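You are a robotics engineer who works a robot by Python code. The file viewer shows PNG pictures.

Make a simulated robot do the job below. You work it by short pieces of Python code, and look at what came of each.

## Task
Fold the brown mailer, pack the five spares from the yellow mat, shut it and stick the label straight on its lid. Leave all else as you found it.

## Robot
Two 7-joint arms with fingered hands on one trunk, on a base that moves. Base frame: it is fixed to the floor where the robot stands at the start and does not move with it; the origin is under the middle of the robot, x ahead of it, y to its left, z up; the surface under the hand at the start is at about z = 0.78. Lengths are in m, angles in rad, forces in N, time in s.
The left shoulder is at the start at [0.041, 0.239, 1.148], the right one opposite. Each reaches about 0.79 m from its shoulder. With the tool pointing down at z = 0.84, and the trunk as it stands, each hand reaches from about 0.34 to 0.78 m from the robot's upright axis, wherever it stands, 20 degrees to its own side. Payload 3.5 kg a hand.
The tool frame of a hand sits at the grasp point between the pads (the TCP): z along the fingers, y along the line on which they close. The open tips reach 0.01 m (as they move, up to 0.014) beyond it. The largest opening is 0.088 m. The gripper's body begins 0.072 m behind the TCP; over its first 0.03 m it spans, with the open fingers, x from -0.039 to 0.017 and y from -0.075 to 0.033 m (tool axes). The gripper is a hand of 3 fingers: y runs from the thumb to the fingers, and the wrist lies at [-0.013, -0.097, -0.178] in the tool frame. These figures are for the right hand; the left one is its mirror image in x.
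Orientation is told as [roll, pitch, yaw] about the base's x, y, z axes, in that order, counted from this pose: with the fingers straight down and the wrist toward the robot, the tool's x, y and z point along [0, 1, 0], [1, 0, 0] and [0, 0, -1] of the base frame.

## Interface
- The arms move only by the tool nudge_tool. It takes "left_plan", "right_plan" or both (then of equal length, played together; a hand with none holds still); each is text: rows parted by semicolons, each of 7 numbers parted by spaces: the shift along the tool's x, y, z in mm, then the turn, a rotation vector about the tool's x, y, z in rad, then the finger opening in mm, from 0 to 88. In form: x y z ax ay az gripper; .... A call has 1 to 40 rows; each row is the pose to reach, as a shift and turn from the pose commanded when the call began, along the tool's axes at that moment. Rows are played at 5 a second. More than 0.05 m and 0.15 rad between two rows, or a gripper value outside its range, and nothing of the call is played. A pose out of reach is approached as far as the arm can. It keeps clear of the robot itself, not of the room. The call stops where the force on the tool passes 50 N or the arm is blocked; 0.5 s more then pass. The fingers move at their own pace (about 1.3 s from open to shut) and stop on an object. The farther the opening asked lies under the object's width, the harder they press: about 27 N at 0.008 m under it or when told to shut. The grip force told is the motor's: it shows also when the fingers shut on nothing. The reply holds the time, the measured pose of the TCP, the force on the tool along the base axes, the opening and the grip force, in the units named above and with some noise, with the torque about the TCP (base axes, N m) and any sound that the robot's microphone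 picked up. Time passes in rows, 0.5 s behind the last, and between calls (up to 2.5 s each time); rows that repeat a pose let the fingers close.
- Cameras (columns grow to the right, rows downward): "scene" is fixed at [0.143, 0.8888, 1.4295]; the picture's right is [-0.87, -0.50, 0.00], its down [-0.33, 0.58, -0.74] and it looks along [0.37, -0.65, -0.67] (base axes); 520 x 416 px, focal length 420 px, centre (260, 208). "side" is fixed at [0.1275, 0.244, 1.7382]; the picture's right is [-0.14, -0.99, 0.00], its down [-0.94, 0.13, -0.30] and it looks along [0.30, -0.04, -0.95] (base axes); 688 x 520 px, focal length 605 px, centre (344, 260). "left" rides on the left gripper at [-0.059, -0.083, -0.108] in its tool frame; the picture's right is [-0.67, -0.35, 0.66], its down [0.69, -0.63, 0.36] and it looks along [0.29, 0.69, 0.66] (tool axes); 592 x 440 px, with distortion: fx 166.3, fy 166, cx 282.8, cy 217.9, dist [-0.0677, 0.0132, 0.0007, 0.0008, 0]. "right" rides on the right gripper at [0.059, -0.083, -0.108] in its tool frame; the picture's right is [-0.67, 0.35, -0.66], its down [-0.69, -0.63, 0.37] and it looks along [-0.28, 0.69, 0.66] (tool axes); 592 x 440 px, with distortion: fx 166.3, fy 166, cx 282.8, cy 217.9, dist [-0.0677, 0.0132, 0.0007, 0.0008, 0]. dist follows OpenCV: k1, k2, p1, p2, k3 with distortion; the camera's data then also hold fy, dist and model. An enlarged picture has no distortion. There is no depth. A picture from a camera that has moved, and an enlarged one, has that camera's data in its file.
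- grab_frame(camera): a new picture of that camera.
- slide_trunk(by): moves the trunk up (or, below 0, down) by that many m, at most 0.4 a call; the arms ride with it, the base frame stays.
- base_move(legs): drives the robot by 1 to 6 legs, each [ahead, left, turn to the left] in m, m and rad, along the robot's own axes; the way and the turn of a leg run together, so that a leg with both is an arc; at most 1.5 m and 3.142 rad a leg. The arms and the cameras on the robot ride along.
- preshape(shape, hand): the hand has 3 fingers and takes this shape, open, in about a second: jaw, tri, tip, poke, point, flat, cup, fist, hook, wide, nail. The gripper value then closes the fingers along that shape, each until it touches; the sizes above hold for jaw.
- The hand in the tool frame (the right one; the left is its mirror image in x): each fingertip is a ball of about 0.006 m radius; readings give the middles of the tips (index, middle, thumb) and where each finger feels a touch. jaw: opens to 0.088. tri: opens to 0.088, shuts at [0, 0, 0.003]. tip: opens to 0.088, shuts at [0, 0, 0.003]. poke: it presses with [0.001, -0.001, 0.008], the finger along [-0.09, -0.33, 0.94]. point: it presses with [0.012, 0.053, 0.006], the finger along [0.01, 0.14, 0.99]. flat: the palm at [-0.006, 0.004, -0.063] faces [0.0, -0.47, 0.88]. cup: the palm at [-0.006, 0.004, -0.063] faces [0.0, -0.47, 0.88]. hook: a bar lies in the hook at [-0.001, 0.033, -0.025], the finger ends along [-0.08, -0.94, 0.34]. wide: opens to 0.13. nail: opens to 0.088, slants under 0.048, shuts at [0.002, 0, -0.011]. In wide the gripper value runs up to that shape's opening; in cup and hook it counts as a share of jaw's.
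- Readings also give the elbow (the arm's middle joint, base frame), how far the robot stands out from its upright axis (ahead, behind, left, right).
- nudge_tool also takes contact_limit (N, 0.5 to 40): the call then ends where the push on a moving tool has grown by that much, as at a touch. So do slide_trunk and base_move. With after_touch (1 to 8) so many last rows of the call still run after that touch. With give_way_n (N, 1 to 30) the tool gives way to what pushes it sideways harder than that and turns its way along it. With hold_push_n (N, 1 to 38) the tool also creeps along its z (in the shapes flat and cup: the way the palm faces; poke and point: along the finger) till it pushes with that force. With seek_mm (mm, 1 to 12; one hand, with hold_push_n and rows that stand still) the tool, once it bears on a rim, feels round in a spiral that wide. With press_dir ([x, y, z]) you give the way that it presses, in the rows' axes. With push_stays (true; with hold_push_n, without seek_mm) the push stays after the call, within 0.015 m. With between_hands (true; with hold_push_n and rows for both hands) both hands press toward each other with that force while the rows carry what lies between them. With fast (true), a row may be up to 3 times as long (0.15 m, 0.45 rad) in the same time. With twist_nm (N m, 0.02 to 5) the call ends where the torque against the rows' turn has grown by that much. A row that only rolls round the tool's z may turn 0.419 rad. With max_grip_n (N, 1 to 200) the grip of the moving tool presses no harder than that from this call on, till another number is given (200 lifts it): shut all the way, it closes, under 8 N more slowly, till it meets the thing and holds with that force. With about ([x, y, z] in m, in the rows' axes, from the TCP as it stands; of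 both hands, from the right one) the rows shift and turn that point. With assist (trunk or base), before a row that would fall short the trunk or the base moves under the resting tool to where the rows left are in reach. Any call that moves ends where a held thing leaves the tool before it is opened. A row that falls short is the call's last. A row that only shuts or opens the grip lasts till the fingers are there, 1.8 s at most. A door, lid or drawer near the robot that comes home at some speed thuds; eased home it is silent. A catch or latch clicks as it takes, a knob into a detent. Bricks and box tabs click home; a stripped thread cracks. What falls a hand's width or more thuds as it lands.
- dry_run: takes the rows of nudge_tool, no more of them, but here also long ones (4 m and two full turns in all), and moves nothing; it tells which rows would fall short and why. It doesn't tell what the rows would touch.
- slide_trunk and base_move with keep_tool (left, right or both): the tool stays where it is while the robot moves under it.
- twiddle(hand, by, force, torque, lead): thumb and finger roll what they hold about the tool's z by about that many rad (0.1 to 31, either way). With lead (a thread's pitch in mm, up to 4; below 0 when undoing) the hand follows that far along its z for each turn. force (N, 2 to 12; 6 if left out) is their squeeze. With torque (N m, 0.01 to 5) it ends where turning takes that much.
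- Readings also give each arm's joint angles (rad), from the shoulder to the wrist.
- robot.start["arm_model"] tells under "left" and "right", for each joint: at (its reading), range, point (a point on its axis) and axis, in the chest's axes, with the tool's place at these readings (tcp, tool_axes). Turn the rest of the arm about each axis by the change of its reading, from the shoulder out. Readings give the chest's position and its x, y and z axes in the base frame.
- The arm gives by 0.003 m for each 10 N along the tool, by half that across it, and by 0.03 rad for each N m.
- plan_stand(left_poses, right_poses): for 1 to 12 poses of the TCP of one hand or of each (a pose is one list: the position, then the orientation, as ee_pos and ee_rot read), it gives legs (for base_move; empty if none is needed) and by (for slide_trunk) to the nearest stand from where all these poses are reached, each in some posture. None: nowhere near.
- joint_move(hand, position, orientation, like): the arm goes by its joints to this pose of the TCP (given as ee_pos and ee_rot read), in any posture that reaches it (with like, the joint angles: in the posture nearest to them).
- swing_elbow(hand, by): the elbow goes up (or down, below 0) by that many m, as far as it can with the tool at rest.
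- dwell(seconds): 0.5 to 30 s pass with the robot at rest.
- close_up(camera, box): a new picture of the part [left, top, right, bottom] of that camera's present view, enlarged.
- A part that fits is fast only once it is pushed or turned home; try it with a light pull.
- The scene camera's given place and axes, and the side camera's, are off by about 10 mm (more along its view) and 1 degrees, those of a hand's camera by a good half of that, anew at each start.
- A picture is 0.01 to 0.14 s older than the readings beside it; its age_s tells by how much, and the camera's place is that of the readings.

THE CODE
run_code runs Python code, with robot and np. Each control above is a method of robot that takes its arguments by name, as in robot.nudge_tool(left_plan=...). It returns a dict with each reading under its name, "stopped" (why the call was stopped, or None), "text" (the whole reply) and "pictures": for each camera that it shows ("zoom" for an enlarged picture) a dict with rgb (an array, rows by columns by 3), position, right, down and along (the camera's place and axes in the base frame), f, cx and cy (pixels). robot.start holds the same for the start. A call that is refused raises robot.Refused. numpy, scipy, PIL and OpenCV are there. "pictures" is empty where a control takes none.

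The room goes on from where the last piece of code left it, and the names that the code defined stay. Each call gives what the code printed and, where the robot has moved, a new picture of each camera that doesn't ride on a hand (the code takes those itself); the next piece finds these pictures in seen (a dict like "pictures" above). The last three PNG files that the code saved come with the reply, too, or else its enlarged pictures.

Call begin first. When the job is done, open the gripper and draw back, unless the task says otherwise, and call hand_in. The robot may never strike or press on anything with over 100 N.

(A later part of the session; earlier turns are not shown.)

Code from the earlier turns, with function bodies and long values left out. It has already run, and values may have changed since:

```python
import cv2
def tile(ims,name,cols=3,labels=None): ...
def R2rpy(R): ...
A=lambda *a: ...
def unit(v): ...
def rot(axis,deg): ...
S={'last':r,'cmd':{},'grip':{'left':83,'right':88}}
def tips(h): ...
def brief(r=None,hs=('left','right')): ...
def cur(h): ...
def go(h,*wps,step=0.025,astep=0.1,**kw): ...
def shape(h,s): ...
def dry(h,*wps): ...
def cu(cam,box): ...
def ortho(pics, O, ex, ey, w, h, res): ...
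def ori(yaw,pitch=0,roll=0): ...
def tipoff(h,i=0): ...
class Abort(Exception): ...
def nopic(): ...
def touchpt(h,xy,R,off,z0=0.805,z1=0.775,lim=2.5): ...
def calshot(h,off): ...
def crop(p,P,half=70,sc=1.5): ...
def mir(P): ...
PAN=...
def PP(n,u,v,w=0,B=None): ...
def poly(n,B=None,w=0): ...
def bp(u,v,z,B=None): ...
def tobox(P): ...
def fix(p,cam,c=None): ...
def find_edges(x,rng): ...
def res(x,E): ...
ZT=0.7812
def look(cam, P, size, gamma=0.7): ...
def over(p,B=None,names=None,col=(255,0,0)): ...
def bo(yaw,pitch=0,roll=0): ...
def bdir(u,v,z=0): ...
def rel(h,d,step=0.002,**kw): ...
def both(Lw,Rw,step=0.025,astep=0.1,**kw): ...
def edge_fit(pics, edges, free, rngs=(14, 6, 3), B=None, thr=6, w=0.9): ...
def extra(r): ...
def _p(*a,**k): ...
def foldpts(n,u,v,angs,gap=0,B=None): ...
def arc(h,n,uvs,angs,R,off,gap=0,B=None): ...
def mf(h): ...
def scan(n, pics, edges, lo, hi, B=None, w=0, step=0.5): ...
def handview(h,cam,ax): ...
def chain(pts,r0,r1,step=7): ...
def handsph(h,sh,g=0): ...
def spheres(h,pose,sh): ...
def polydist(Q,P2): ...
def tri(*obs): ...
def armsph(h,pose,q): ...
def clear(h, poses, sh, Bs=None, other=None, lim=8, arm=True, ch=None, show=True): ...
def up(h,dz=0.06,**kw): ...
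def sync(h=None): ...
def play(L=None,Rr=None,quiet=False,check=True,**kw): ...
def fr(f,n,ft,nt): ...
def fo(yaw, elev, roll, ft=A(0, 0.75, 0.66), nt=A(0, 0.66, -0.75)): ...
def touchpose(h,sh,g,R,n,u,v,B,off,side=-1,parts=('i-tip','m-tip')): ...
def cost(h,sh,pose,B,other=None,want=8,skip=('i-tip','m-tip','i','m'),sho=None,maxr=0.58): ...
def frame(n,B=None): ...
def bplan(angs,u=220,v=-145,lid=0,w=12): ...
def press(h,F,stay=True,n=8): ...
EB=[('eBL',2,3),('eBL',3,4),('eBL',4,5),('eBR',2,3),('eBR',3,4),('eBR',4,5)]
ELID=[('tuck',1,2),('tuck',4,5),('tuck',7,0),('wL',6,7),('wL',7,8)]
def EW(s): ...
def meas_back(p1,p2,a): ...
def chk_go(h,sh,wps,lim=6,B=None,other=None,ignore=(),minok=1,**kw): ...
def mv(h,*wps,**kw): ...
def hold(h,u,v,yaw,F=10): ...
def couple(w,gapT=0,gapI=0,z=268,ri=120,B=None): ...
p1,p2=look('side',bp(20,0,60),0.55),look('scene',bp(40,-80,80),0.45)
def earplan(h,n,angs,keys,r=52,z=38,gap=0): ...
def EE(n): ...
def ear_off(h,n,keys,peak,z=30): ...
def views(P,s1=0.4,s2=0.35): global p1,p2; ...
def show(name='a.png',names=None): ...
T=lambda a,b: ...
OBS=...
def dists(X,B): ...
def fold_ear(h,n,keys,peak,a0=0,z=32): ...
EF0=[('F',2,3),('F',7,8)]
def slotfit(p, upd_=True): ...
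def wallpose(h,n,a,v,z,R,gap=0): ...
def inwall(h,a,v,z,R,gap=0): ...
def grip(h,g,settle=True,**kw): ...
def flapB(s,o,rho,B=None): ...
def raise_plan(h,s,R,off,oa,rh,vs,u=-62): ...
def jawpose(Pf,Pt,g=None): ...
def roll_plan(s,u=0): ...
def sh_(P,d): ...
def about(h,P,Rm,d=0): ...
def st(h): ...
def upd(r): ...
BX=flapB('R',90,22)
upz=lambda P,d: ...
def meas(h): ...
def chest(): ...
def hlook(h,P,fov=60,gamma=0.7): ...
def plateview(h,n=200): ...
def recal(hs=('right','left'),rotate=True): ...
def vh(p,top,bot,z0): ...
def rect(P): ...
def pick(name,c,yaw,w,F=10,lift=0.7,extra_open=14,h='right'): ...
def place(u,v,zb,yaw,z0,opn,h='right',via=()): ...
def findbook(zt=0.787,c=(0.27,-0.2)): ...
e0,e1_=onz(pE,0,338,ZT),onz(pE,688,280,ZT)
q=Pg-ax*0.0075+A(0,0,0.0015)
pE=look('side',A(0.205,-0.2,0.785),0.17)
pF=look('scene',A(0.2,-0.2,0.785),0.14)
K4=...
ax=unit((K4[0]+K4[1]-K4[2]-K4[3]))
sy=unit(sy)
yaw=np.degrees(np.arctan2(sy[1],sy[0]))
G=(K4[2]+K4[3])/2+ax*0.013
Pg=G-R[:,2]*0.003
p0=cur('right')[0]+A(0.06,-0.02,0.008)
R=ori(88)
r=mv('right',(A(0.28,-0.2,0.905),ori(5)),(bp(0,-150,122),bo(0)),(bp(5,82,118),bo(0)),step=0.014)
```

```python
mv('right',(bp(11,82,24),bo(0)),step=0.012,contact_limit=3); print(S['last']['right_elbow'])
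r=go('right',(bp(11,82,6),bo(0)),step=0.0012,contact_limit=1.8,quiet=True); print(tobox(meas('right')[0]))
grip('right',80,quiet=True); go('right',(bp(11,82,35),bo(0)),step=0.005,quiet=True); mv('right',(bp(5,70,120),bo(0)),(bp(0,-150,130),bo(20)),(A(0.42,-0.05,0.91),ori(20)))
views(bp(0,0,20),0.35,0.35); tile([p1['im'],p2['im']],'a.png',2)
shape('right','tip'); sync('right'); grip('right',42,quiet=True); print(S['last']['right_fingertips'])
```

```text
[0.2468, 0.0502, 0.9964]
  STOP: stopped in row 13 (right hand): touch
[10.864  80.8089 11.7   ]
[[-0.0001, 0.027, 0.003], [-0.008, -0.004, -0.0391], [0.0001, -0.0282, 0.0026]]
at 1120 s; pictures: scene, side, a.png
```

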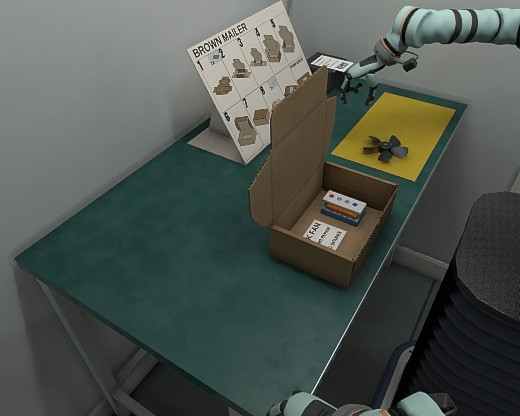

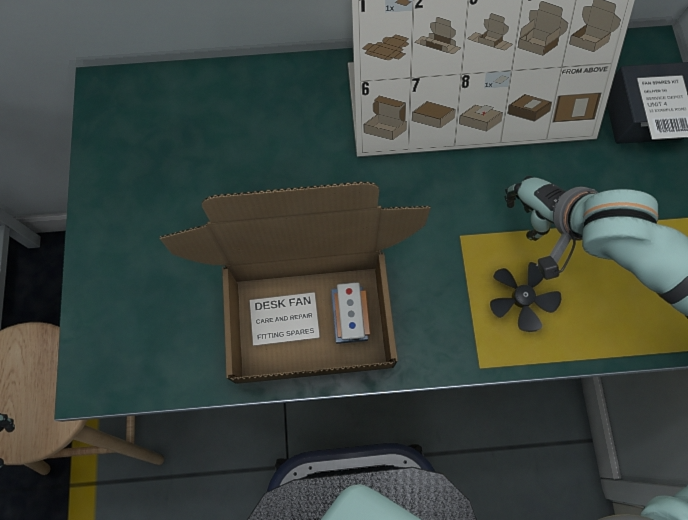

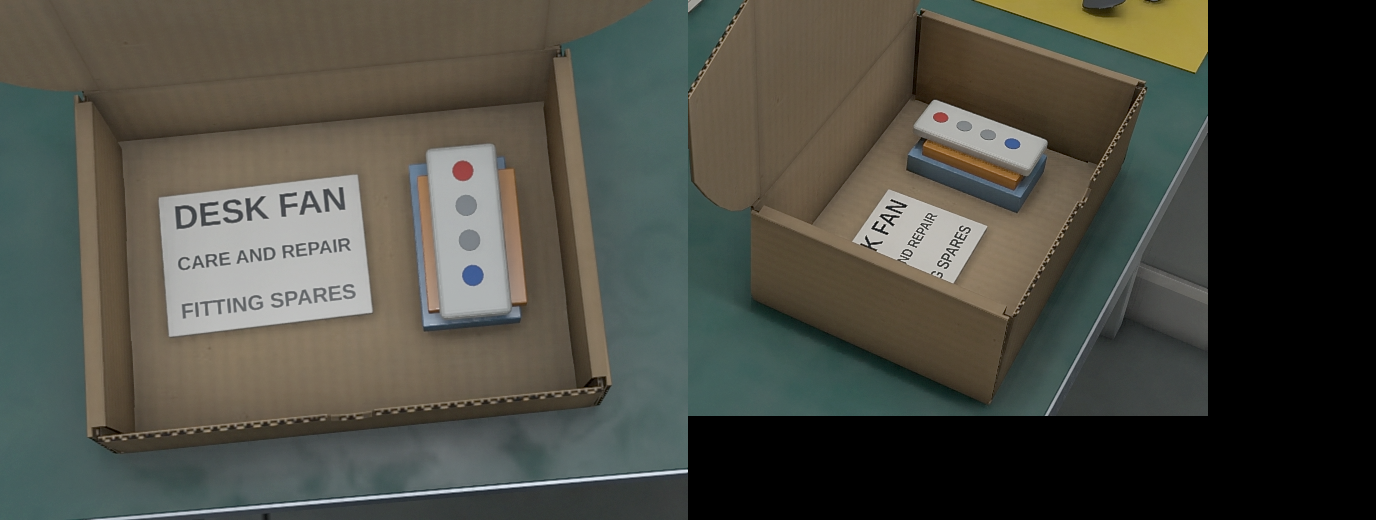

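```python
pC=look('side',A(0.33,-0.07,0.79),0.17); OBS.pop('fan',None)
hc=A(0.3309,-0.0689,0); R=ori(47); off=0.0068*A(np.cos(np.radians(137)),np.sin(np.radians(137)),0); c=(hc+off)[:2]
mv('right',(A(*c,0.86),R),(A(*c,0.812),R)); go('right',(A(*c,0.811),R),quiet=True); print(meas('right')[0][:2]-c)
r=go('right',(A(*c,0.7965),R),step=0.0015,contact_limit=1.5)
a=hlook('right',meas('right')[0],50)['im']
r=grip('right',0,max_grip_n=8,quiet=True); brief(S['last'],('right',)); z0=meas('right')[0][2]
r=go('right',(cur('right')[0]+A(0,0,0.012),),step=0.003)
tile([a,look('scene',meas('right')[0],0.15)['im']],'a.png',2)
```

```text
[ 0.0021 -0.0022]
  STOP: stopped in row 6 (right hand): touch
R [ 0.3276 -0.067   0.8065] rpy [-0.3 -0.3 47.2] F [-0.1, 0.3, 1.0] w 0.0417 g 0.0 {'touch': [[-0.0042, 0.0284, 0.0087], None, None]}
R [ 0.3263 -0.0672  0.8073] rpy [-0.3 -0.2 47.2] F [-0.3, 1.8, 2.7] w 0.0243 g 4.7 {'mean force': [-0.36, 0.76, 2.67], 'touch': [[-0.0015, 0.0156, 0.0074], None, [0.0008, -0.0141, 0.0064]]}
  STOP: stopped in row 4 (right hand): the held thing left the tool; the commanded pose is now the measured one
R [ 0.3282 -0.0671  0.8127] rpy [-0.3 -0.2 47.2] F [0.2, 0.8, 0.5] w 0.0099 g 0.1
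at 1127 s; pictures: scene, side, a.png
```

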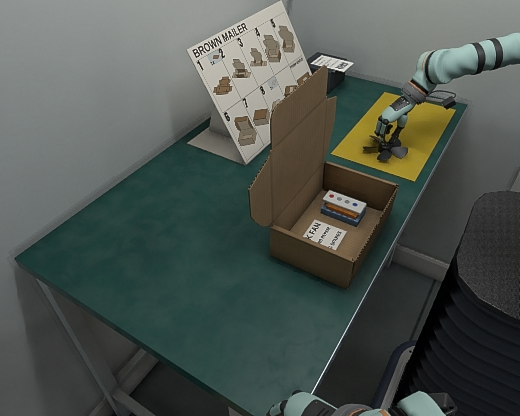

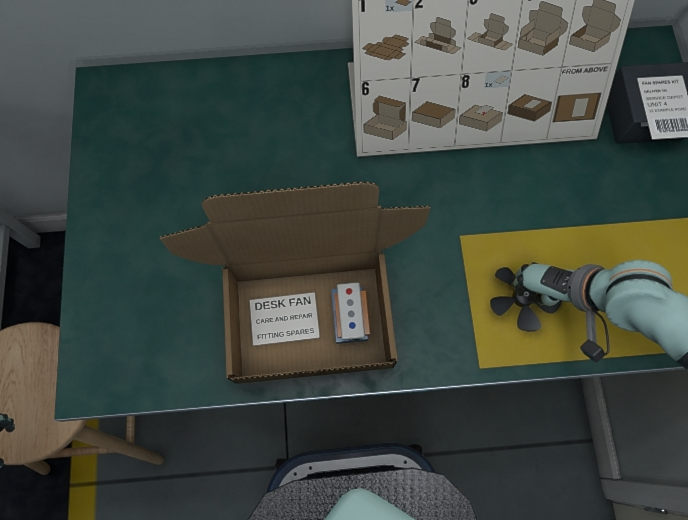

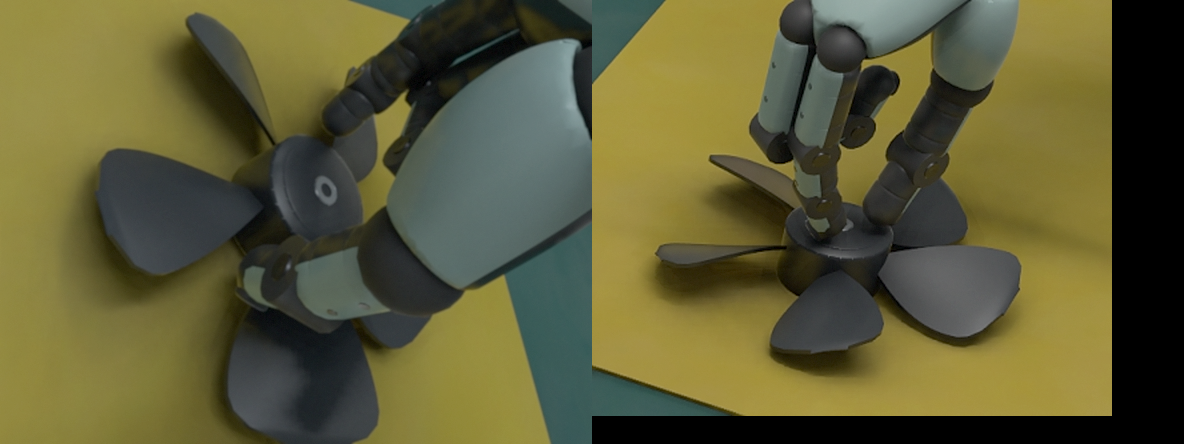

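```python
def settle(h,p,R,n=2):
    for i in range(n):
        e=p-meas(h)[0]
        if np.linalg.norm(e)<0.0006: break
        go(h,(p,R),quiet=True)
    return (meas(h)[0]-p)*1000
go('right',(cur('right')[0]+A(0,0,0.04),None,40),quiet=True); mv('right',(A(0.45,-0.02,0.90),ori(20)))
pC=look('side',A(0.33,-0.07,0.79),0.17); pC['rgb']=pC['im']
im=ortho([pC],A(0.3309+0.07,-0.0689+0.07,0.797),A(0,-1,0),A(-1,0,0),560,560,0.00025).copy()
for a_ in (70,214):
    cv2.circle(im,(int(280-92*np.sin(np.radians(a_))),int(280-92*np.cos(np.radians(a_)))),24,(255,0,0),1)
cv2.circle(im,(280,280),67,(255,0,0),1); tile([im],'a.png',1)
```

```text
at 1130 s; pictures: scene, side, a.png
```

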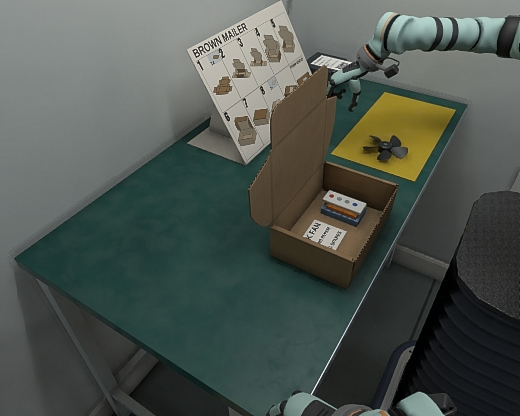

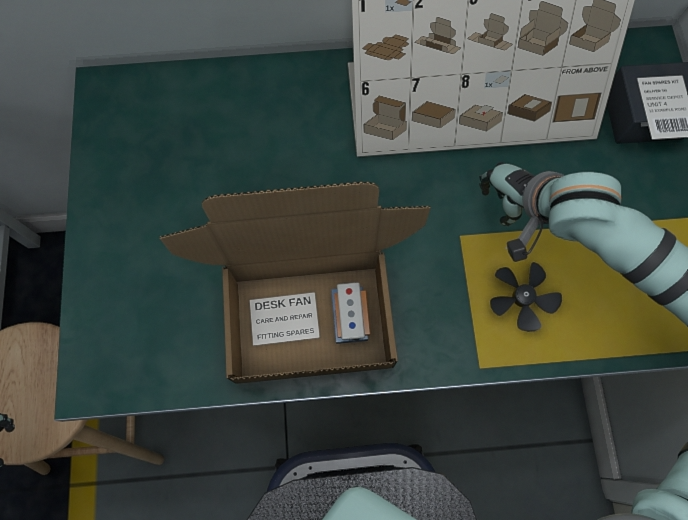

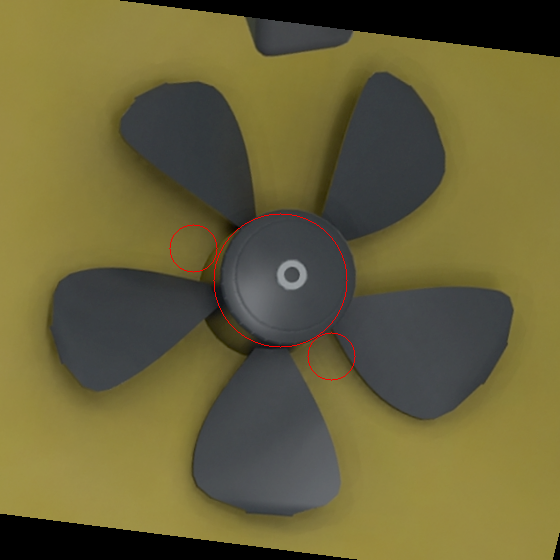

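```python
grip('right',40,quiet=True); ti,tt=tipoff('right',0),tipoff('right',2); print(ti,tt)
hc=A(0.331,-0.070,0); R=ori(50); off=0.0076*A(np.cos(np.radians(140)),np.sin(np.radians(140)),0); mid=(ti+tt)/2; mid[2]=0; c=(hc+off-R@mid)[:2]
mv('right',(A(*c,0.86),R),(A(*c,0.813),R)); print(settle('right',A(*c,0.812),R,3))
r=go('right',(A(*c,0.7965),R),step=0.0015,contact_limit=1.5); print(meas('right')[0][:2]-c)
a=hlook('right',meas('right')[0],50)['im']
if meas('right')[0][2]<0.7995:
    r=grip('right',0,max_grip_n=8,quiet=True); brief(S['last'],('right',)); z0=meas('right')[0][2]
    r=go('right',(cur('right')[0]+A(0,0,0.012),),step=0.003)
tile([a,look('scene',meas('right')[0],0.15)['im']],'a.png',2)
```

```text
[-0.0002  0.0267  0.0039] [ 0.0006 -0.0266  0.0019]
[ 0.0963 -0.0049  0.1   ]
R [ 0.3257 -0.069   0.7969] rpy [-0.1  0.1 49.8] F [0.5, 0.6, -0.1] w 0.0386 g 0.0 {'touch': [None, None, [-0.0045, -0.0292, 0.0091]]}
[-0.     -0.0012]
R [ 0.3257 -0.0678  0.797 ] rpy [-0.1  0.1 49.8] F [-0.3, -0.3, 0.0] w 0.0249 g 8.1 {'mean force': [-0.26, 0.01, -0.54], 'touch': [[-0.0012, 0.0146, 0.0047], None, [-0.001, -0.0164, 0.0027]]}
R [ 0.3263 -0.0687  0.8085] rpy [-0.1  0.2 49.8] F [-0.7, 0.4, -0.5] w 0.0254 g 8.2 {'touch': [[-0.0019, 0.0151, 0.0033], None, [0.0006, -0.0166, 0.0022]]}
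at 1141 s; pictures: scene, side, a.png
```

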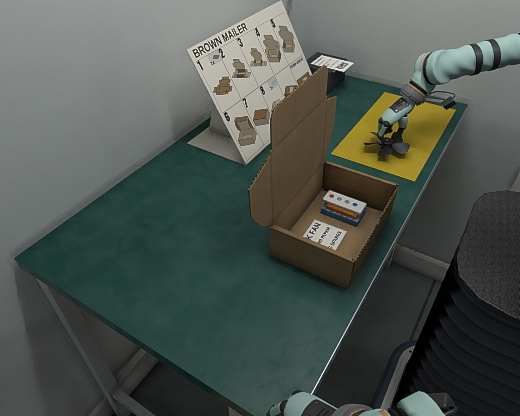

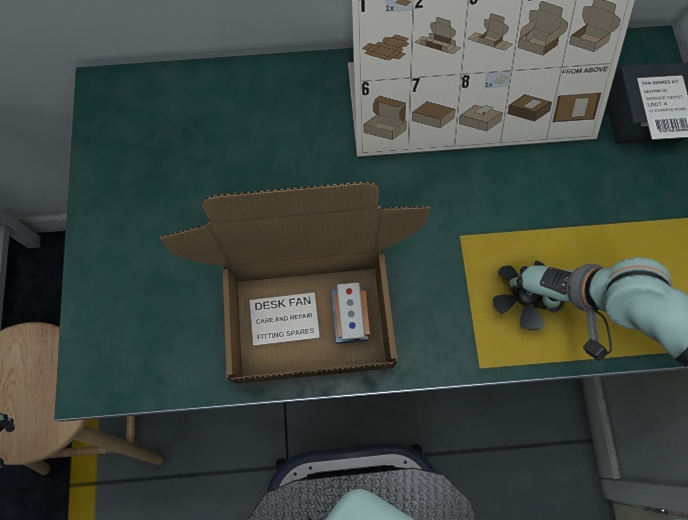

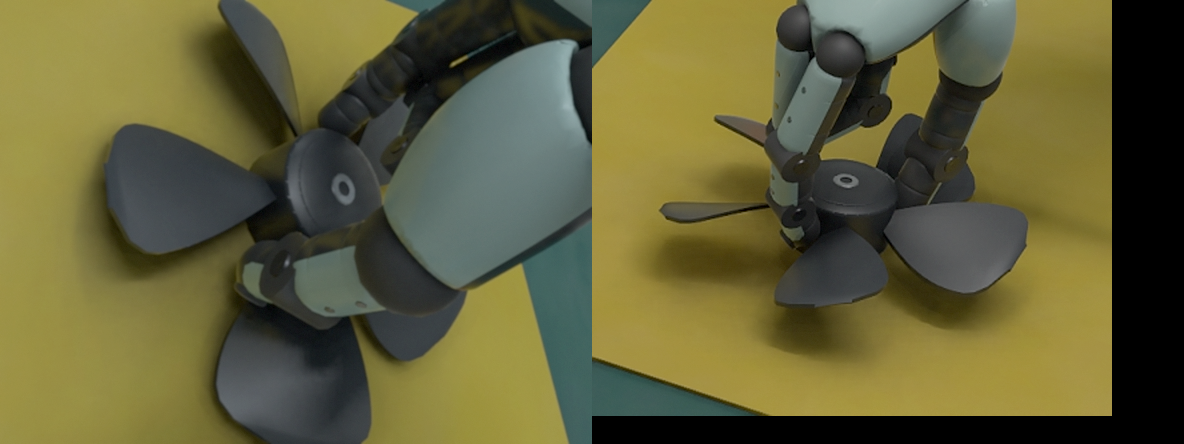

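```python
p0=cur('right')[0]
r=go('right',(p0+A(0,0.02,0),),(p0+A(0,-0.02,0.005),),(p0+A(0.02,0,0),),(p0,),step=0.02)
assert not r['stopped'] and r['right_gripper_width']>0.022
R=bo(51); t=tobox(bp(11,34,0)+R@A(0.0076,0,0))
mv('right',(A(p0[0],p0[1],0.905),),(bp(0,-120,124),R),(bp(t[0]-3,t[1],122),R),step=0.014); brief(hs=('right',))
mv('right',(bp(t[0],t[1],34),R),step=0.01,contact_limit=2.5)
r=go('right',(bp(t[0],t[1],14),R),step=0.0012,contact_limit=1.6,quiet=True); print(tobox(meas('right')[0]))
grip('right',36,quiet=True); go('right',(bp(t[0],t[1],50),R),step=0.003,quiet=True); mv('right',(bp(0,30,130),R),(bp(-30,-230,140),bo(60)))
views(bp(0,0,20),0.35,0.35); tile([p1['im'],p2['im']],'a.png',2)
```

```text
R [ 0.3267 -0.069   0.8085] rpy [-0.1  0.1 49.9] F [0.2, 0.4, -0.2] w 0.0261 g 7.7 {'touch': [[-0.0005, 0.0144, 0.0028], None, [0.0005, -0.0158, 0.0023]]}
R [0.3361 0.3114 0.9031] rpy [-0.3  0.2 49.4] F [-0.6, -1.2, -0.2] w 0.0252 g 7.3 {'touch': [[-0.0008, 0.0136, 0.0034], None, [-0.0014, -0.0159, 0.0023]]}
  STOP: stopped in row 14 (right hand): touch
[ 4.2295 37.4325 20.5   ]
at 1166 s; pictures: scene, side, a.png
```

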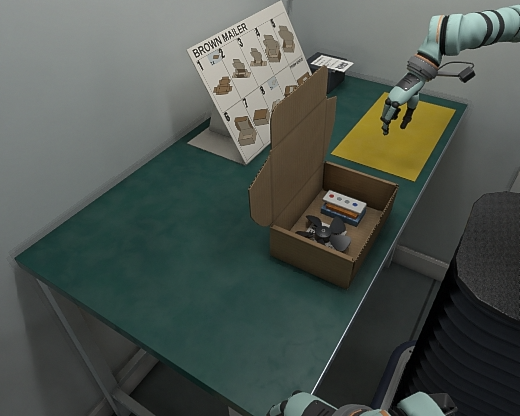

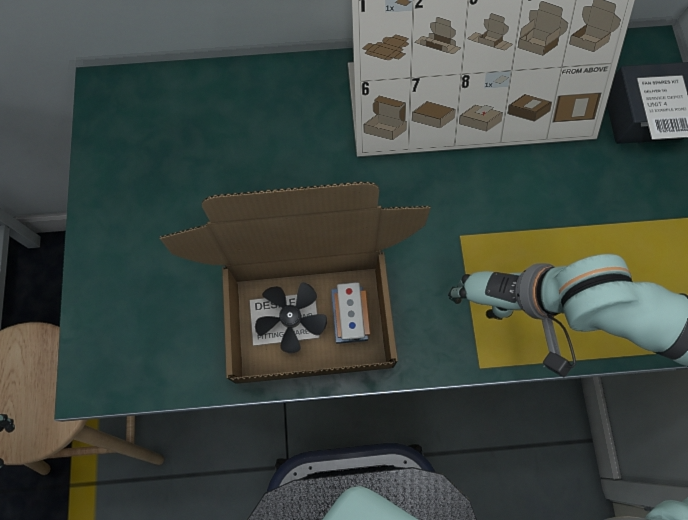

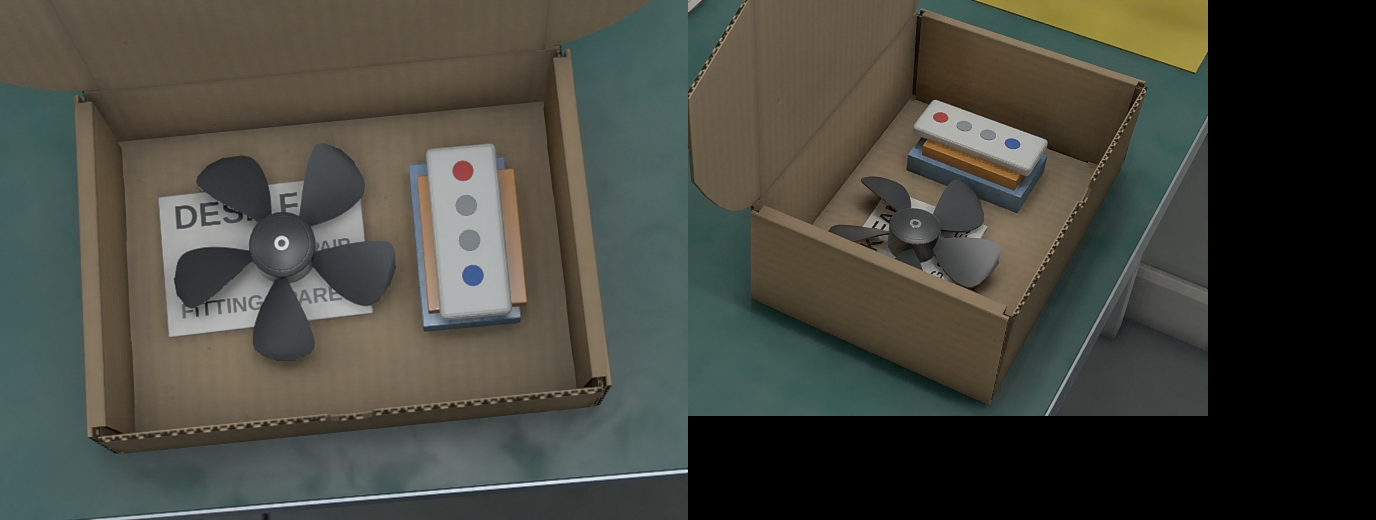

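```python
OBS.clear(); OBS.update({'fan':(bp(10,34,0)[:2],0.059,ZT+0.030),'s1':(bp(-15,-62,0)[:2],0.03,ZT+0.042),'s2':(bp(25,-62,0)[:2],0.03,ZT+0.042)})
shape('right','jaw'); sync(); grip('right',30,quiet=True)
views(bp(40,0,120),0.55,0.55); BX['B']=scan('B',[p1,p2],ELID+EW('R'),78,98); BX['lid']=scan('lid',[p1,p2],ELID+EW('R'),-8,8); BX['F']=scan('F',[p1,p2],EF0,80,98); BX['wR']=scan('wR',[p1,p2],EW('R'),-20,10); BX['wL']=scan('wL',[p1,p2],EW('L'),-20,10)
grip('left',88,quiet=True)
mv('left',(bp(-60,250,140),bo(-70)),(bp(-50,35,125),bo(-88)))
hold('left',-50,35,-88)
def tuckpinch(tau,lam=0,g=None,r_=46,v=-88):
    B=dict(BX,tuck=tau,lid=BX['lid']+lam); Rn,_=frame('tuck',B); y=-Rn[:,2]; z=Rn[:,1]; x=np.cross(y,z)
    return (PP('tuck',322.5+r_,v,0,B)-z*0.003,np.array([x,y,z]).T,g),B
TS=np.arange(0,101,10); PLB=[tuckpinch(t,g=0) for t in TS]
clear('right',[p for p,_ in PLB],'jaw',[b for _,b in PLB],other=('left',cur('left'),'jaw'),lim=15); print(np.degrees(R2rpy(PLB[0][0][1])))
P0=tuckpinch(0,g=30)[0]; dry('right',(P0[0]+bdir(0,-60),P0[1]),P0,*[p for p,_ in PLB[2::2]]); show()
```

```text
scan B [(88.0, 576), (86.0, 75), (81.5, 69)]
scan lid [(0.0, 576), (1.0, 338), (-3.5, 97)]
scan F [(86.0, 296), (81.0, 127), (89.0, 114)]
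scan wR [(-6.0, 97), (-4.0, 94), (2.0, 18)]
scan wL [(0.5, 134), (8.5, 18), (-10.5, 9)]
left gaps m-tip/fan:4@8 of 10
  !! left off by [ 0.0029  0.0029 -0.0009]
  STOP: stopped in row 6 (left hand): touch
L [0.2864 0.3074 0.7915] rpy [  0.5  -0.2 -89.5] F [0.4, 2.0, 9.4] w 0.0806 g 0.1 {'mean force': [0.18, 1.61, 7.68], 'touch': [None, [0.0069, 0.0518, 0.0092], None]}
right gaps i-tip/tuck:-1@9 m-tip/tuck:-1@10 t-tip/tuck:-0@10 t/tuck:6@0 i/tuck:8@0 ring/wR:9@10 m/tuck:10@10 palm/wR:13@10 | unreach []
[90.      2.     -1.5208]
every row is in reach
right fingertips at the last pose, as now bent (base frame): [[0.367, 0.183, 1.032], [0.381, 0.181, 1.034], [0.378, 0.181, 0.99]]
at 1190 s; pictures: scene, side, a.png
```

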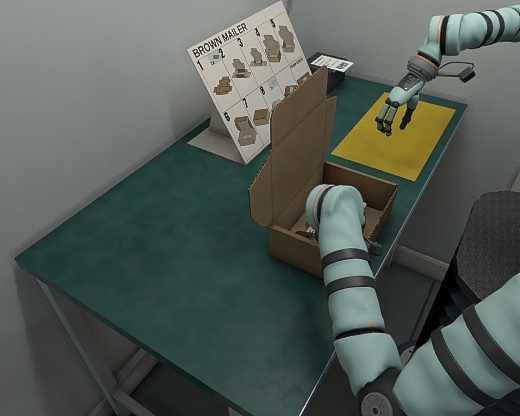

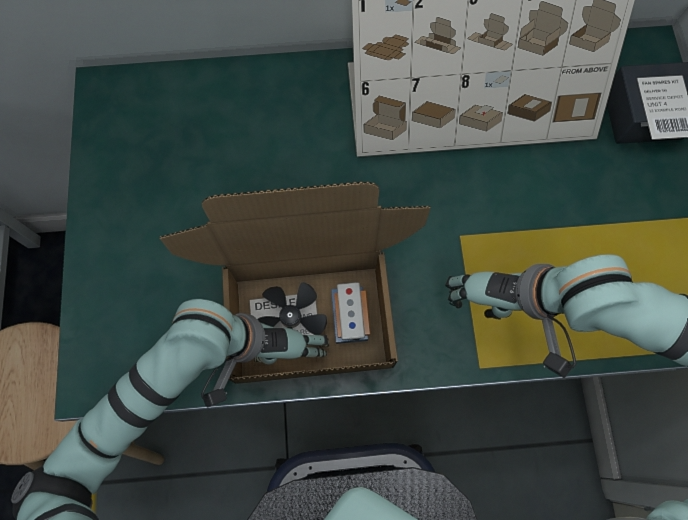

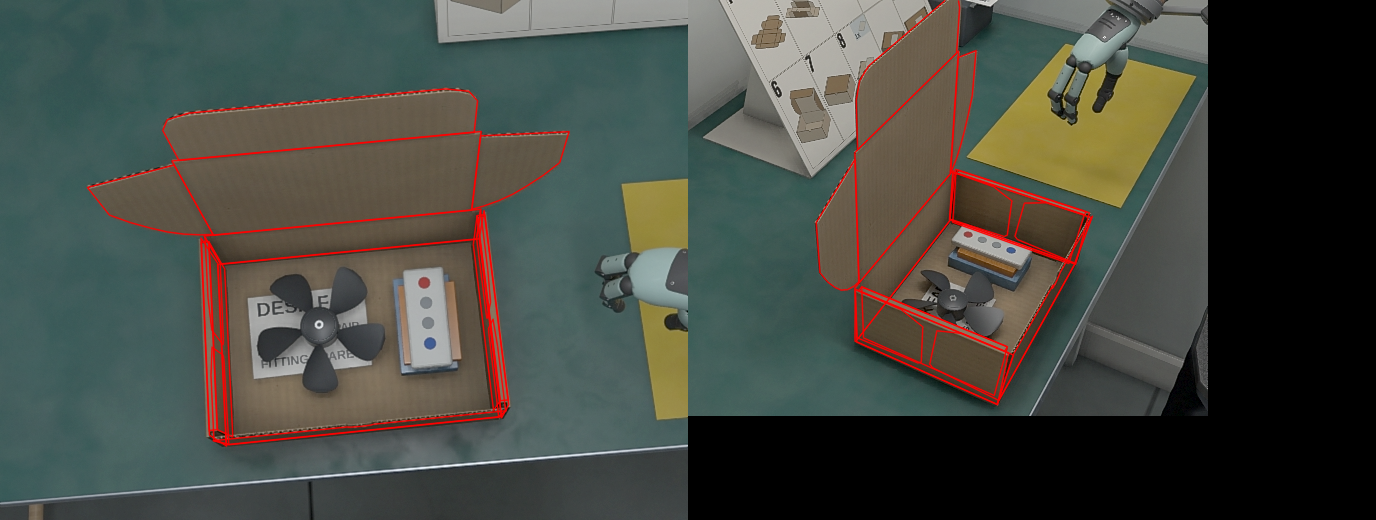

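```python
mv('right',(bp(0,-280,230),ori(30,0,40)),(P0[0]+bdir(0,-70),P0[1],30))
print(settle('right',P0[0]+bdir(0,-45),P0[1]))
r=go('right',P0,step=0.005,contact_limit=2,quiet=True)
assert not r['stopped']
r=grip('right',0,max_grip_n=14,quiet=True); brief(S['last'],('right',))
lamf=lambda t: float(np.interp(t,[0,12,50,97],[0,5,5,0]))
r=go('right',*[tuckpinch(t,lamf(t))[0] for t in np.linspace(4,52,13)],contact_limit=10,quiet=True); st('right')
views(bp(60,-30,220),0.4,0.4); BX.update(tuck=52,lid=5); show('b.png'); BX['lid']=0
```

```text
[ 0.2371 -0.5431 -0.1928]
R [0.4208 0.179  1.065 ] rpy [90.   2.2 -1.3] F [-0.1, 1.2, 3.6] w 0.0 g 13.9 {'mean force': [-0.05, 0.42, 1.71], 'touch': [[0.0007, -0.0003, 0.0039], [-0.0073, 0.0002, 0.0022], [-0.0008, -0.0035, 0.0015]]}
  STOP: stopped in row 14 (right hand): touch
r F [-1.98  0.01  6.22] w 0.0 g 13.4 [[32.3, -88.0, 277.9], [44.4, -92.0, 263.5], [29.2, -89.8, 264.9]]
at 1209 s; pictures: scene, side, b.png
```

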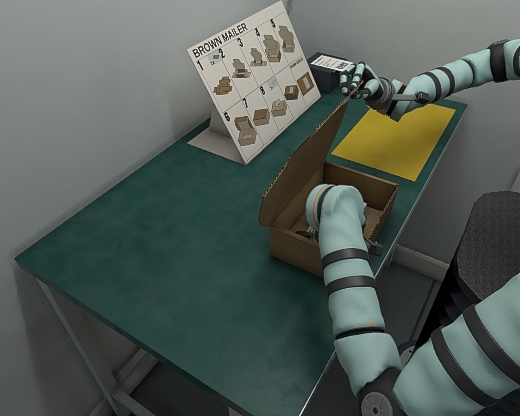

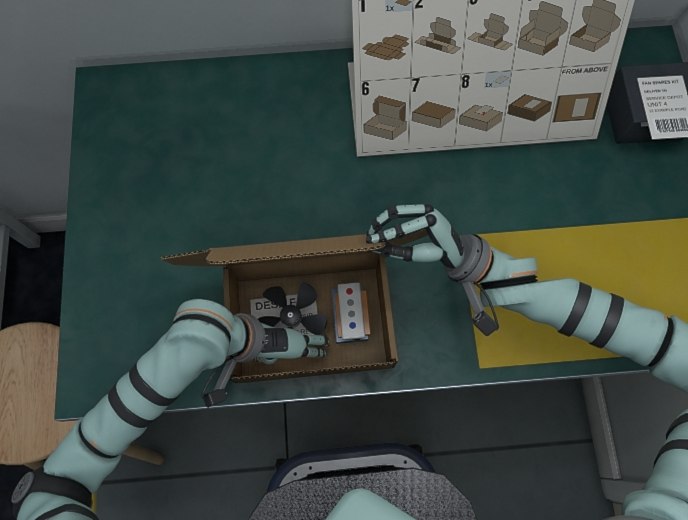

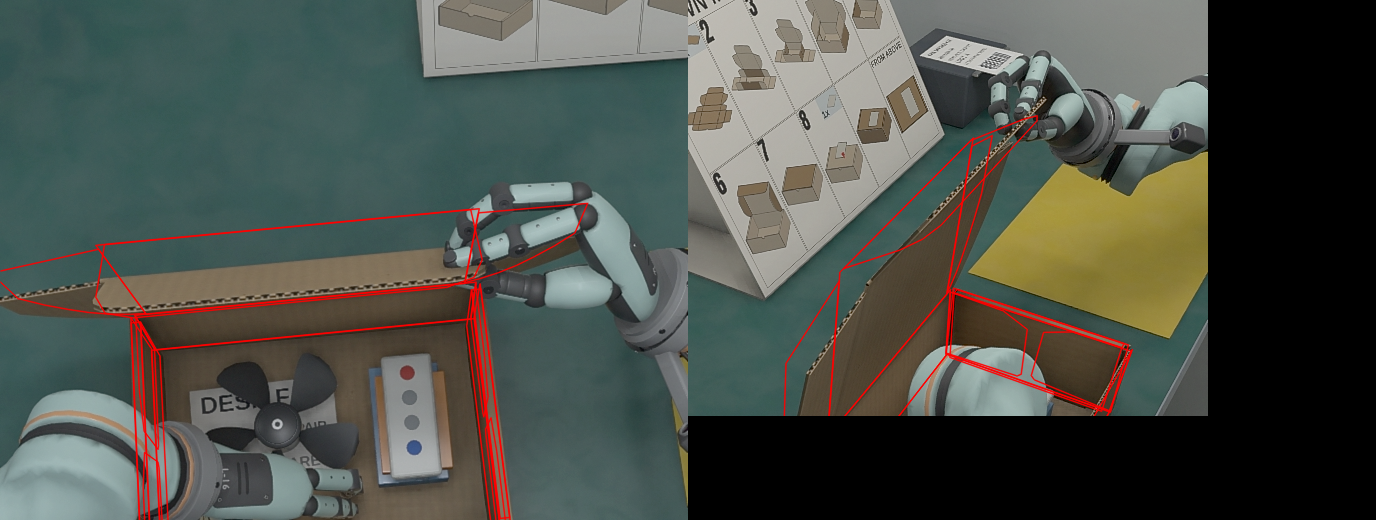

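```python
import inspect,time
print(BX)
st('right');st('left')
```

```text
{'x': 0.3329981732739198, 'y': 0.2727822835605218, 'th': -1.5207705633876574, 's': 0.9900883723725501, 'F': 86.0, 'B': 88.0, 'lid': 0, 'tuck': 52, 'eFL': 90, 'eBL': 90, 'wL': 0.5, 'oL': 90, 'sL': 90, 'iL': 90, 'eFR': 90, 'eBR': 90, 'wR': -6.0, 'oR': 90, 'sR': 90, 'iR': 90}
r F [-2.07  0.14  6.35] w 0.0 g 13.8 [[32.4, -88.0, 277.8], [44.5, -92.0, 263.4], [29.1, -89.9, 263.8]]
l F [ 0.3  -0.36  9.6 ] w 0.0853 g 0.1 [[-52.1, -13.8, 9.6], [-38.4, -15.3, 8.4], [-49.7, 85.3, 10.6]]
at 1211 s; pictures: scene, side
```

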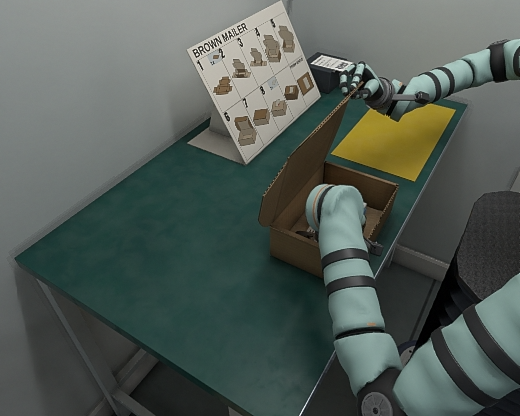

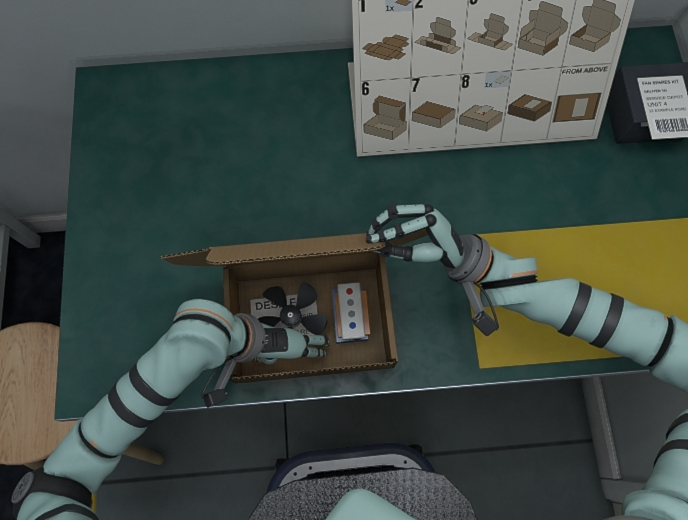

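```python
print(ELID); print(EW('L')); print(EB); print(PAN['tuck'],PAN['lid'],PAN['wR'],PAN['wL'])
views(bp(60,0,200),0.45,0.45)
BX['tuck']=15;BX['lid']=12
show()
pc=look('side',A(0.66,-0.05,0.88),0.46); tile([pc['im']],'b.png',1)
```

```text
[('tuck', 1, 2), ('tuck', 4, 5), ('tuck', 7, 0), ('wL', 6, 7), ('wL', 7, 8)]
[('wL', 6, 7), ('wL', 7, 8), ('wL', 5, 6), ('wL', 4, 5)]
[('eBL', 2, 3), ('eBL', 3, 4), ('eBL', 4, 5), ('eBR', 2, 3), ('eBR', 3, 4), ('eBR', 4, 5)]
('lid', (322.5, 0), (0, -1), [(322.5, -106), (322.5, 106), (373, 106), (388.5, 99.5), (395, 84), (395, -84), (388.5, -99.5), (373, -106)]) ('B', (161.5, 0), (0, -1), [(161.5, -111), (161.5, 111), (322.5, 111), (322.5, -111)]) ('lid', (0, -111), (-1, 0), [(163.5, -111), (165.5, -121), (171.5, -134), (181, -146), (194, -157), (211, -169), (232, -180.3), (291, -180.3), (315, -111)]) ('lid', (0, 111), (1, 0), [(163.5, 111), (165.5, 121), (171.5, 134), (181, 146), (194, 157), (211, 169), (232, 180.3), (291, 180.3), (315, 111)])
at 1211 s; pictures: a.png, b.png
```

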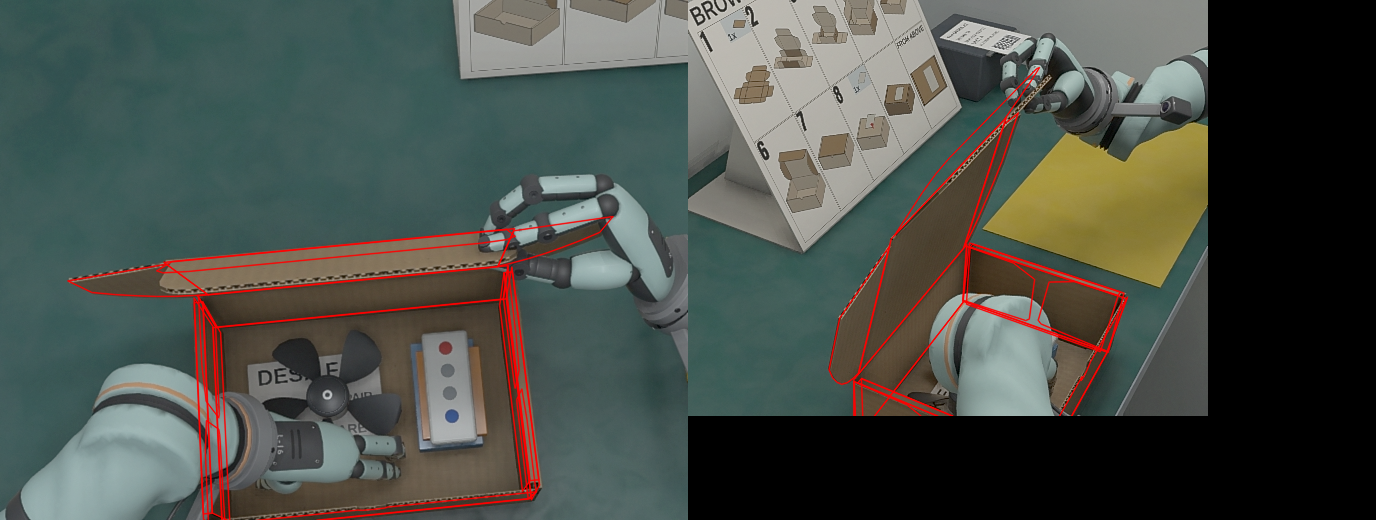

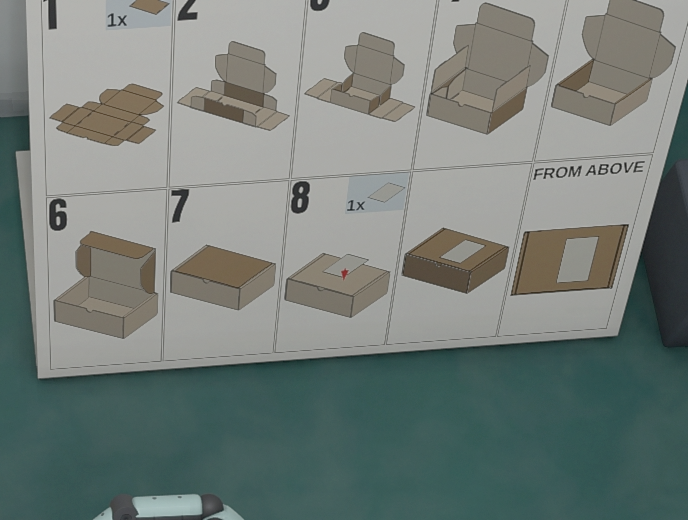

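```python
BX['lid']=scan('lid',[p1,p2],EW('L'),0,25)
BX['tuck']=scan('tuck',[p1,p2],[('tuck',1,2),('tuck',4,5),('tuck',2,3),('tuck',3,4)],0,50)
show()
Rn,t=frame('tuck')
for T in tips('right'):
    print(np.round(Rn.T@(T-t)*1000/BX['s']-A(322.5,0,0),1))
p,R=meas('right')[:2]; print(np.round(Rn.T@(p-t)*1000/BX['s']-A(322.5,0,0),1)); print(np.round(Rn.T@R,2))
ph=hlook('right',PP('tuck',340,-90),70); tile([ph['im']],'b.png',1)
```

```text
scan lid [(13.0, 163), (11.5, 113), (1.5, 14)]
scan tuck [(23.0, 459), (20.0, 358), (6.5, 242)]
[ 47.  -89.   -5.4]
[ 28.9 -92.8  -7.8]
[ 37.9 -90.7   4.8]
[ 37.1 -93.   -4.6]
[[ 0.94  0.34  0.01]
 [-0.   -0.01  1.  ]
 [ 0.34 -0.94 -0.01]]
at 1211 s; pictures: a.png, b.png
```

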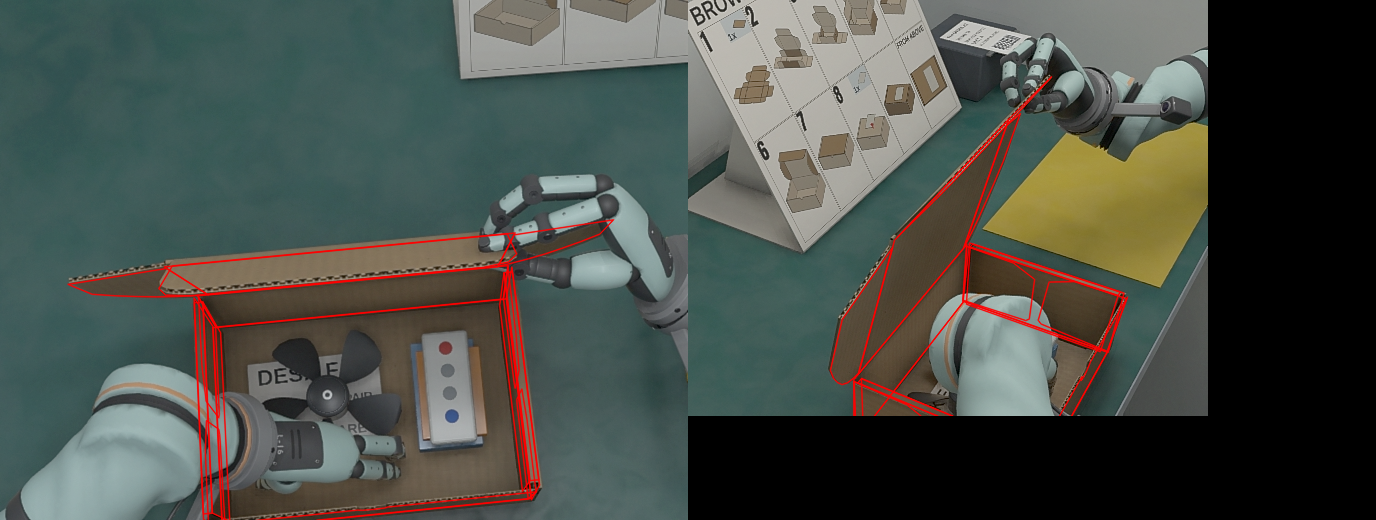

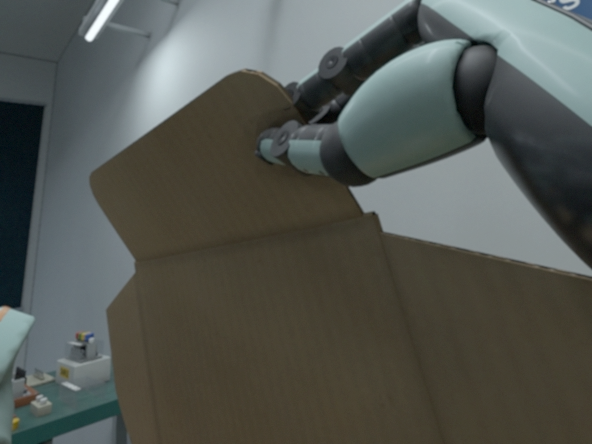

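```python
def swing(h,n,d,B=None,lag=0,k=None,extra=None):
    # poses that turn the hand with panel n by d degrees; lag: the hand's own turn is less by that
    B=dict(B or BX); p,R,g=cur(h); R0,t0=frame(n,B); k=k or max(2,int(abs(d)/4)); out=[]; Bs=[]
    for i in range(1,k+1):
        Bi=dict(B); Bi[n]=B[n]+d*i/k
        for m,dd in (extra or {}).items(): Bi[m]=B[m]+dd*i/k
        R1,t1=frame(n,Bi); ax=R1@A(*PAN[n][2],0)
        out.append((R1@R0.T@(p-t0)+t1,rot(ax,-lag*i/k)@R1@R0.T@R,g)); Bs.append(Bi)
    return out,Bs
r=grip('right',0,max_grip_n=26); st('right')
W,Bs=swing('right','tuck',25,lag=5)
clear('right',W,'jaw',Bs,other=('left',cur('left'),'jaw'))
r=go('right',*W,contact_limit=20); st('right'); st('left')
views(bp(60,0,200),0.45,0.45)
BX['lid']=scan('lid',[p1,p2],EW('L'),0,30)
ET=[('tuck',1,2),('tuck',4,5),('tuck',2,3),('tuck',3,4)]
BX['tuck']=scan('tuck',[p1,p2],ET,10,70)
show()
```

```text
R [0.3677 0.1773 1.0501] rpy [ 91.1 -53.5  -2.4] F [-1.3, 0.2, 8.8] w 0.0 g 25.9 {'mean force': [-1.4, 0.09, 6.84], 'touch': [[0.0065, 0.0032, 0.0044], [-0.0098, -0.0029, -0.0002], [0.0004, -0.0014, 0.002]]}
r F [-0.9   0.26  7.12] w 0.0 g 25.4 [[36.3, -88.9, 276.4], [44.1, -91.7, 265.2], [31.4, -89.7, 265.0]]
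right gaps t-tip/tuck:-5@0 t/tuck:1@0 i-tip/tuck:2@0 m-tip/tuck:6@5 | unreach []
R [0.3557 0.1787 1.0398] rpy [ 92.6 -73.5  -3.8] F [-1.8, 0.6, 7.9] w 0.0 g 26.4 {'touch': [[0.0065, 0.0023, 0.0047], [-0.0045, -0.0014, 0.0048], [0.0018, -0.003, 0.0017]]}
r F [-2.02 -0.36  7.69] w 0.0 g 26.0 [[21.7, -87.8, 265.2], [33.9, -90.6, 258.3], [22.3, -89.7, 253.1]]
l F [ 0.87 -0.45  9.63] w 0.0855 g 0.0 [[-52.1, -13.8, 9.4], [-38.4, -15.3, 8.2], [-49.7, 85.3, 10.4]]
scan lid [(12.0, 156), (10.5, 114), (27.0, 12)]
scan tuck [(45.0, 661), (48.0, 325), (21.0, 225)]
at 1217 s; pictures: scene, side, a.png
```

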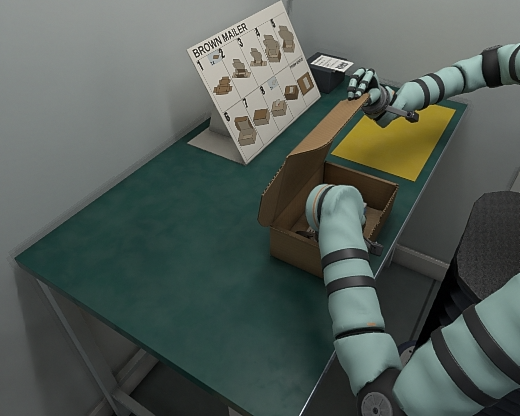

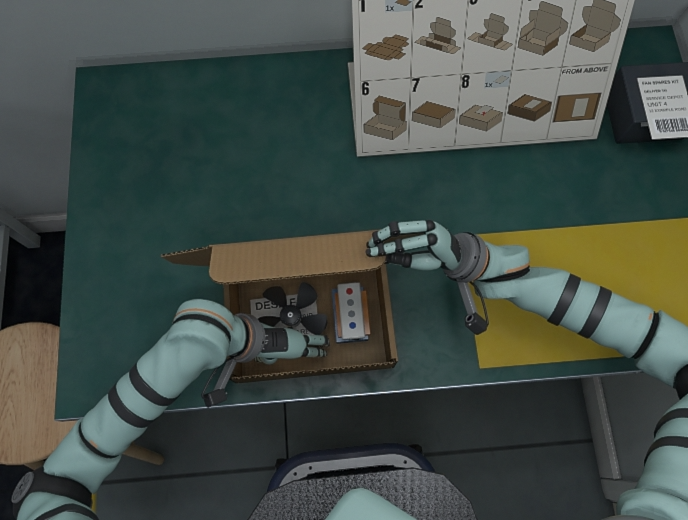

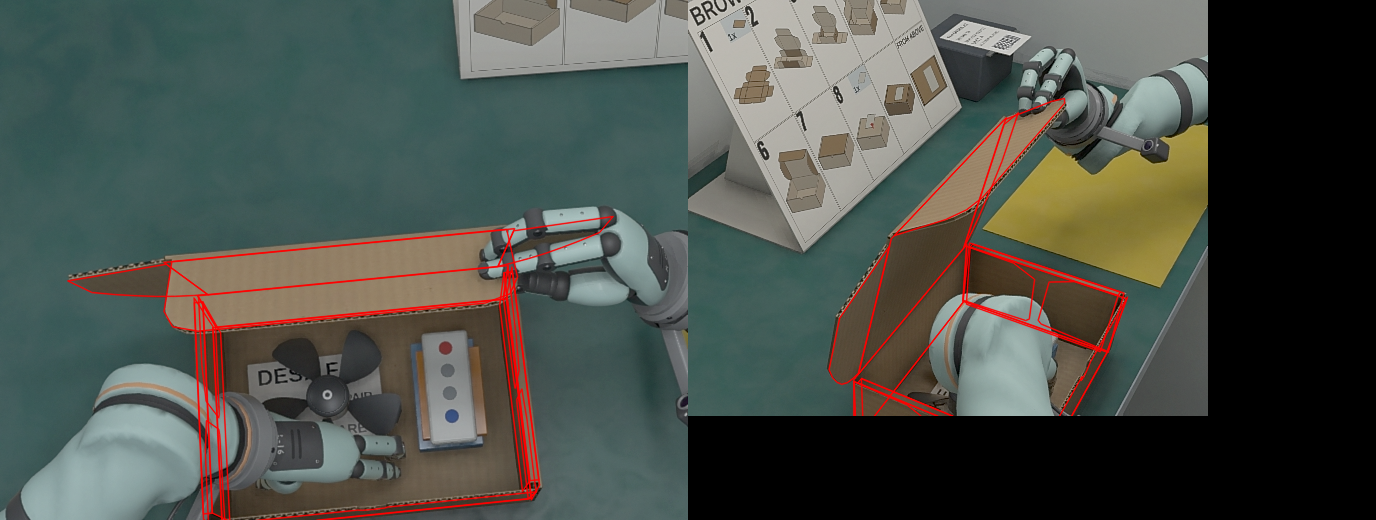

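```python
W,Bs=swing('right','tuck',58,lag=14,extra={'lid':-8})
clear('right',W,'jaw',Bs,other=('left',cur('left'),'jaw'),lim=15)
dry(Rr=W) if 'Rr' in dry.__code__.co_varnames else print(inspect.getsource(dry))
```

```text
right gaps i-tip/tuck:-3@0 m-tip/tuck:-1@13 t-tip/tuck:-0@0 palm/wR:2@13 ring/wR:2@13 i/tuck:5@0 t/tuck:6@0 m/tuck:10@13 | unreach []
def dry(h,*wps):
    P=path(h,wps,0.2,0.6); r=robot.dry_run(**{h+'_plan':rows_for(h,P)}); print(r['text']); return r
at 1217 s; pictures: none, as the robot has not moved
```

```python
W,Bs=swing('right','tuck',57,lag=19,extra={'lid':-7})
clear('right',W,'jaw',Bs,other=('left',cur('left'),'jaw'),lim=15)
r=go('right',*W,contact_limit=20); st('right'); st('left')
views(bp(60,0,200),0.45,0.45)
BX['lid']=scan('lid',[p1,p2],EW('L'),-5,30)
BX['tuck']=scan('tuck',[p1,p2],ET,70,120)
show()
```

```text
right gaps i-tip/tuck:-3@0 m-tip/tuck:-1@13 t-tip/tuck:-0@0 ring/wR:4@13 palm/wR:4@13 i/tuck:5@0 t/tuck:6@0 m/tuck:9@13 | unreach []
R [0.3715 0.1794 1.0087] rpy [ -91.   -75.4 -180. ] F [-0.1, 0.4, 5.1] w 0.0 g 26.0 {'touch': [[0.0048, -0.0019, 0.0023], [-0.0097, -0.0012, 0.0004], [-0.0018, -0.0039, 0.0019]]}
r F [-0.98  0.27  4.6 ] w 0.0 g 26.3 [[36.2, -87.0, 226.9], [47.8, -90.2, 231.1], [44.9, -88.2, 220.0]]
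l F [ 0.4  -0.3  10.12] w 0.0854 g 0.1 [[-52.1, -13.8, 9.4], [-38.4, -15.3, 8.2], [-49.7, 85.3, 10.4]]
scan lid [(4.5, 141), (3.0, 138), (28.0, 13)]
scan tuck [(118.0, 533), (89.5, 432), (106.5, 381)]
at 1222 s; pictures: scene, side, a.png
```

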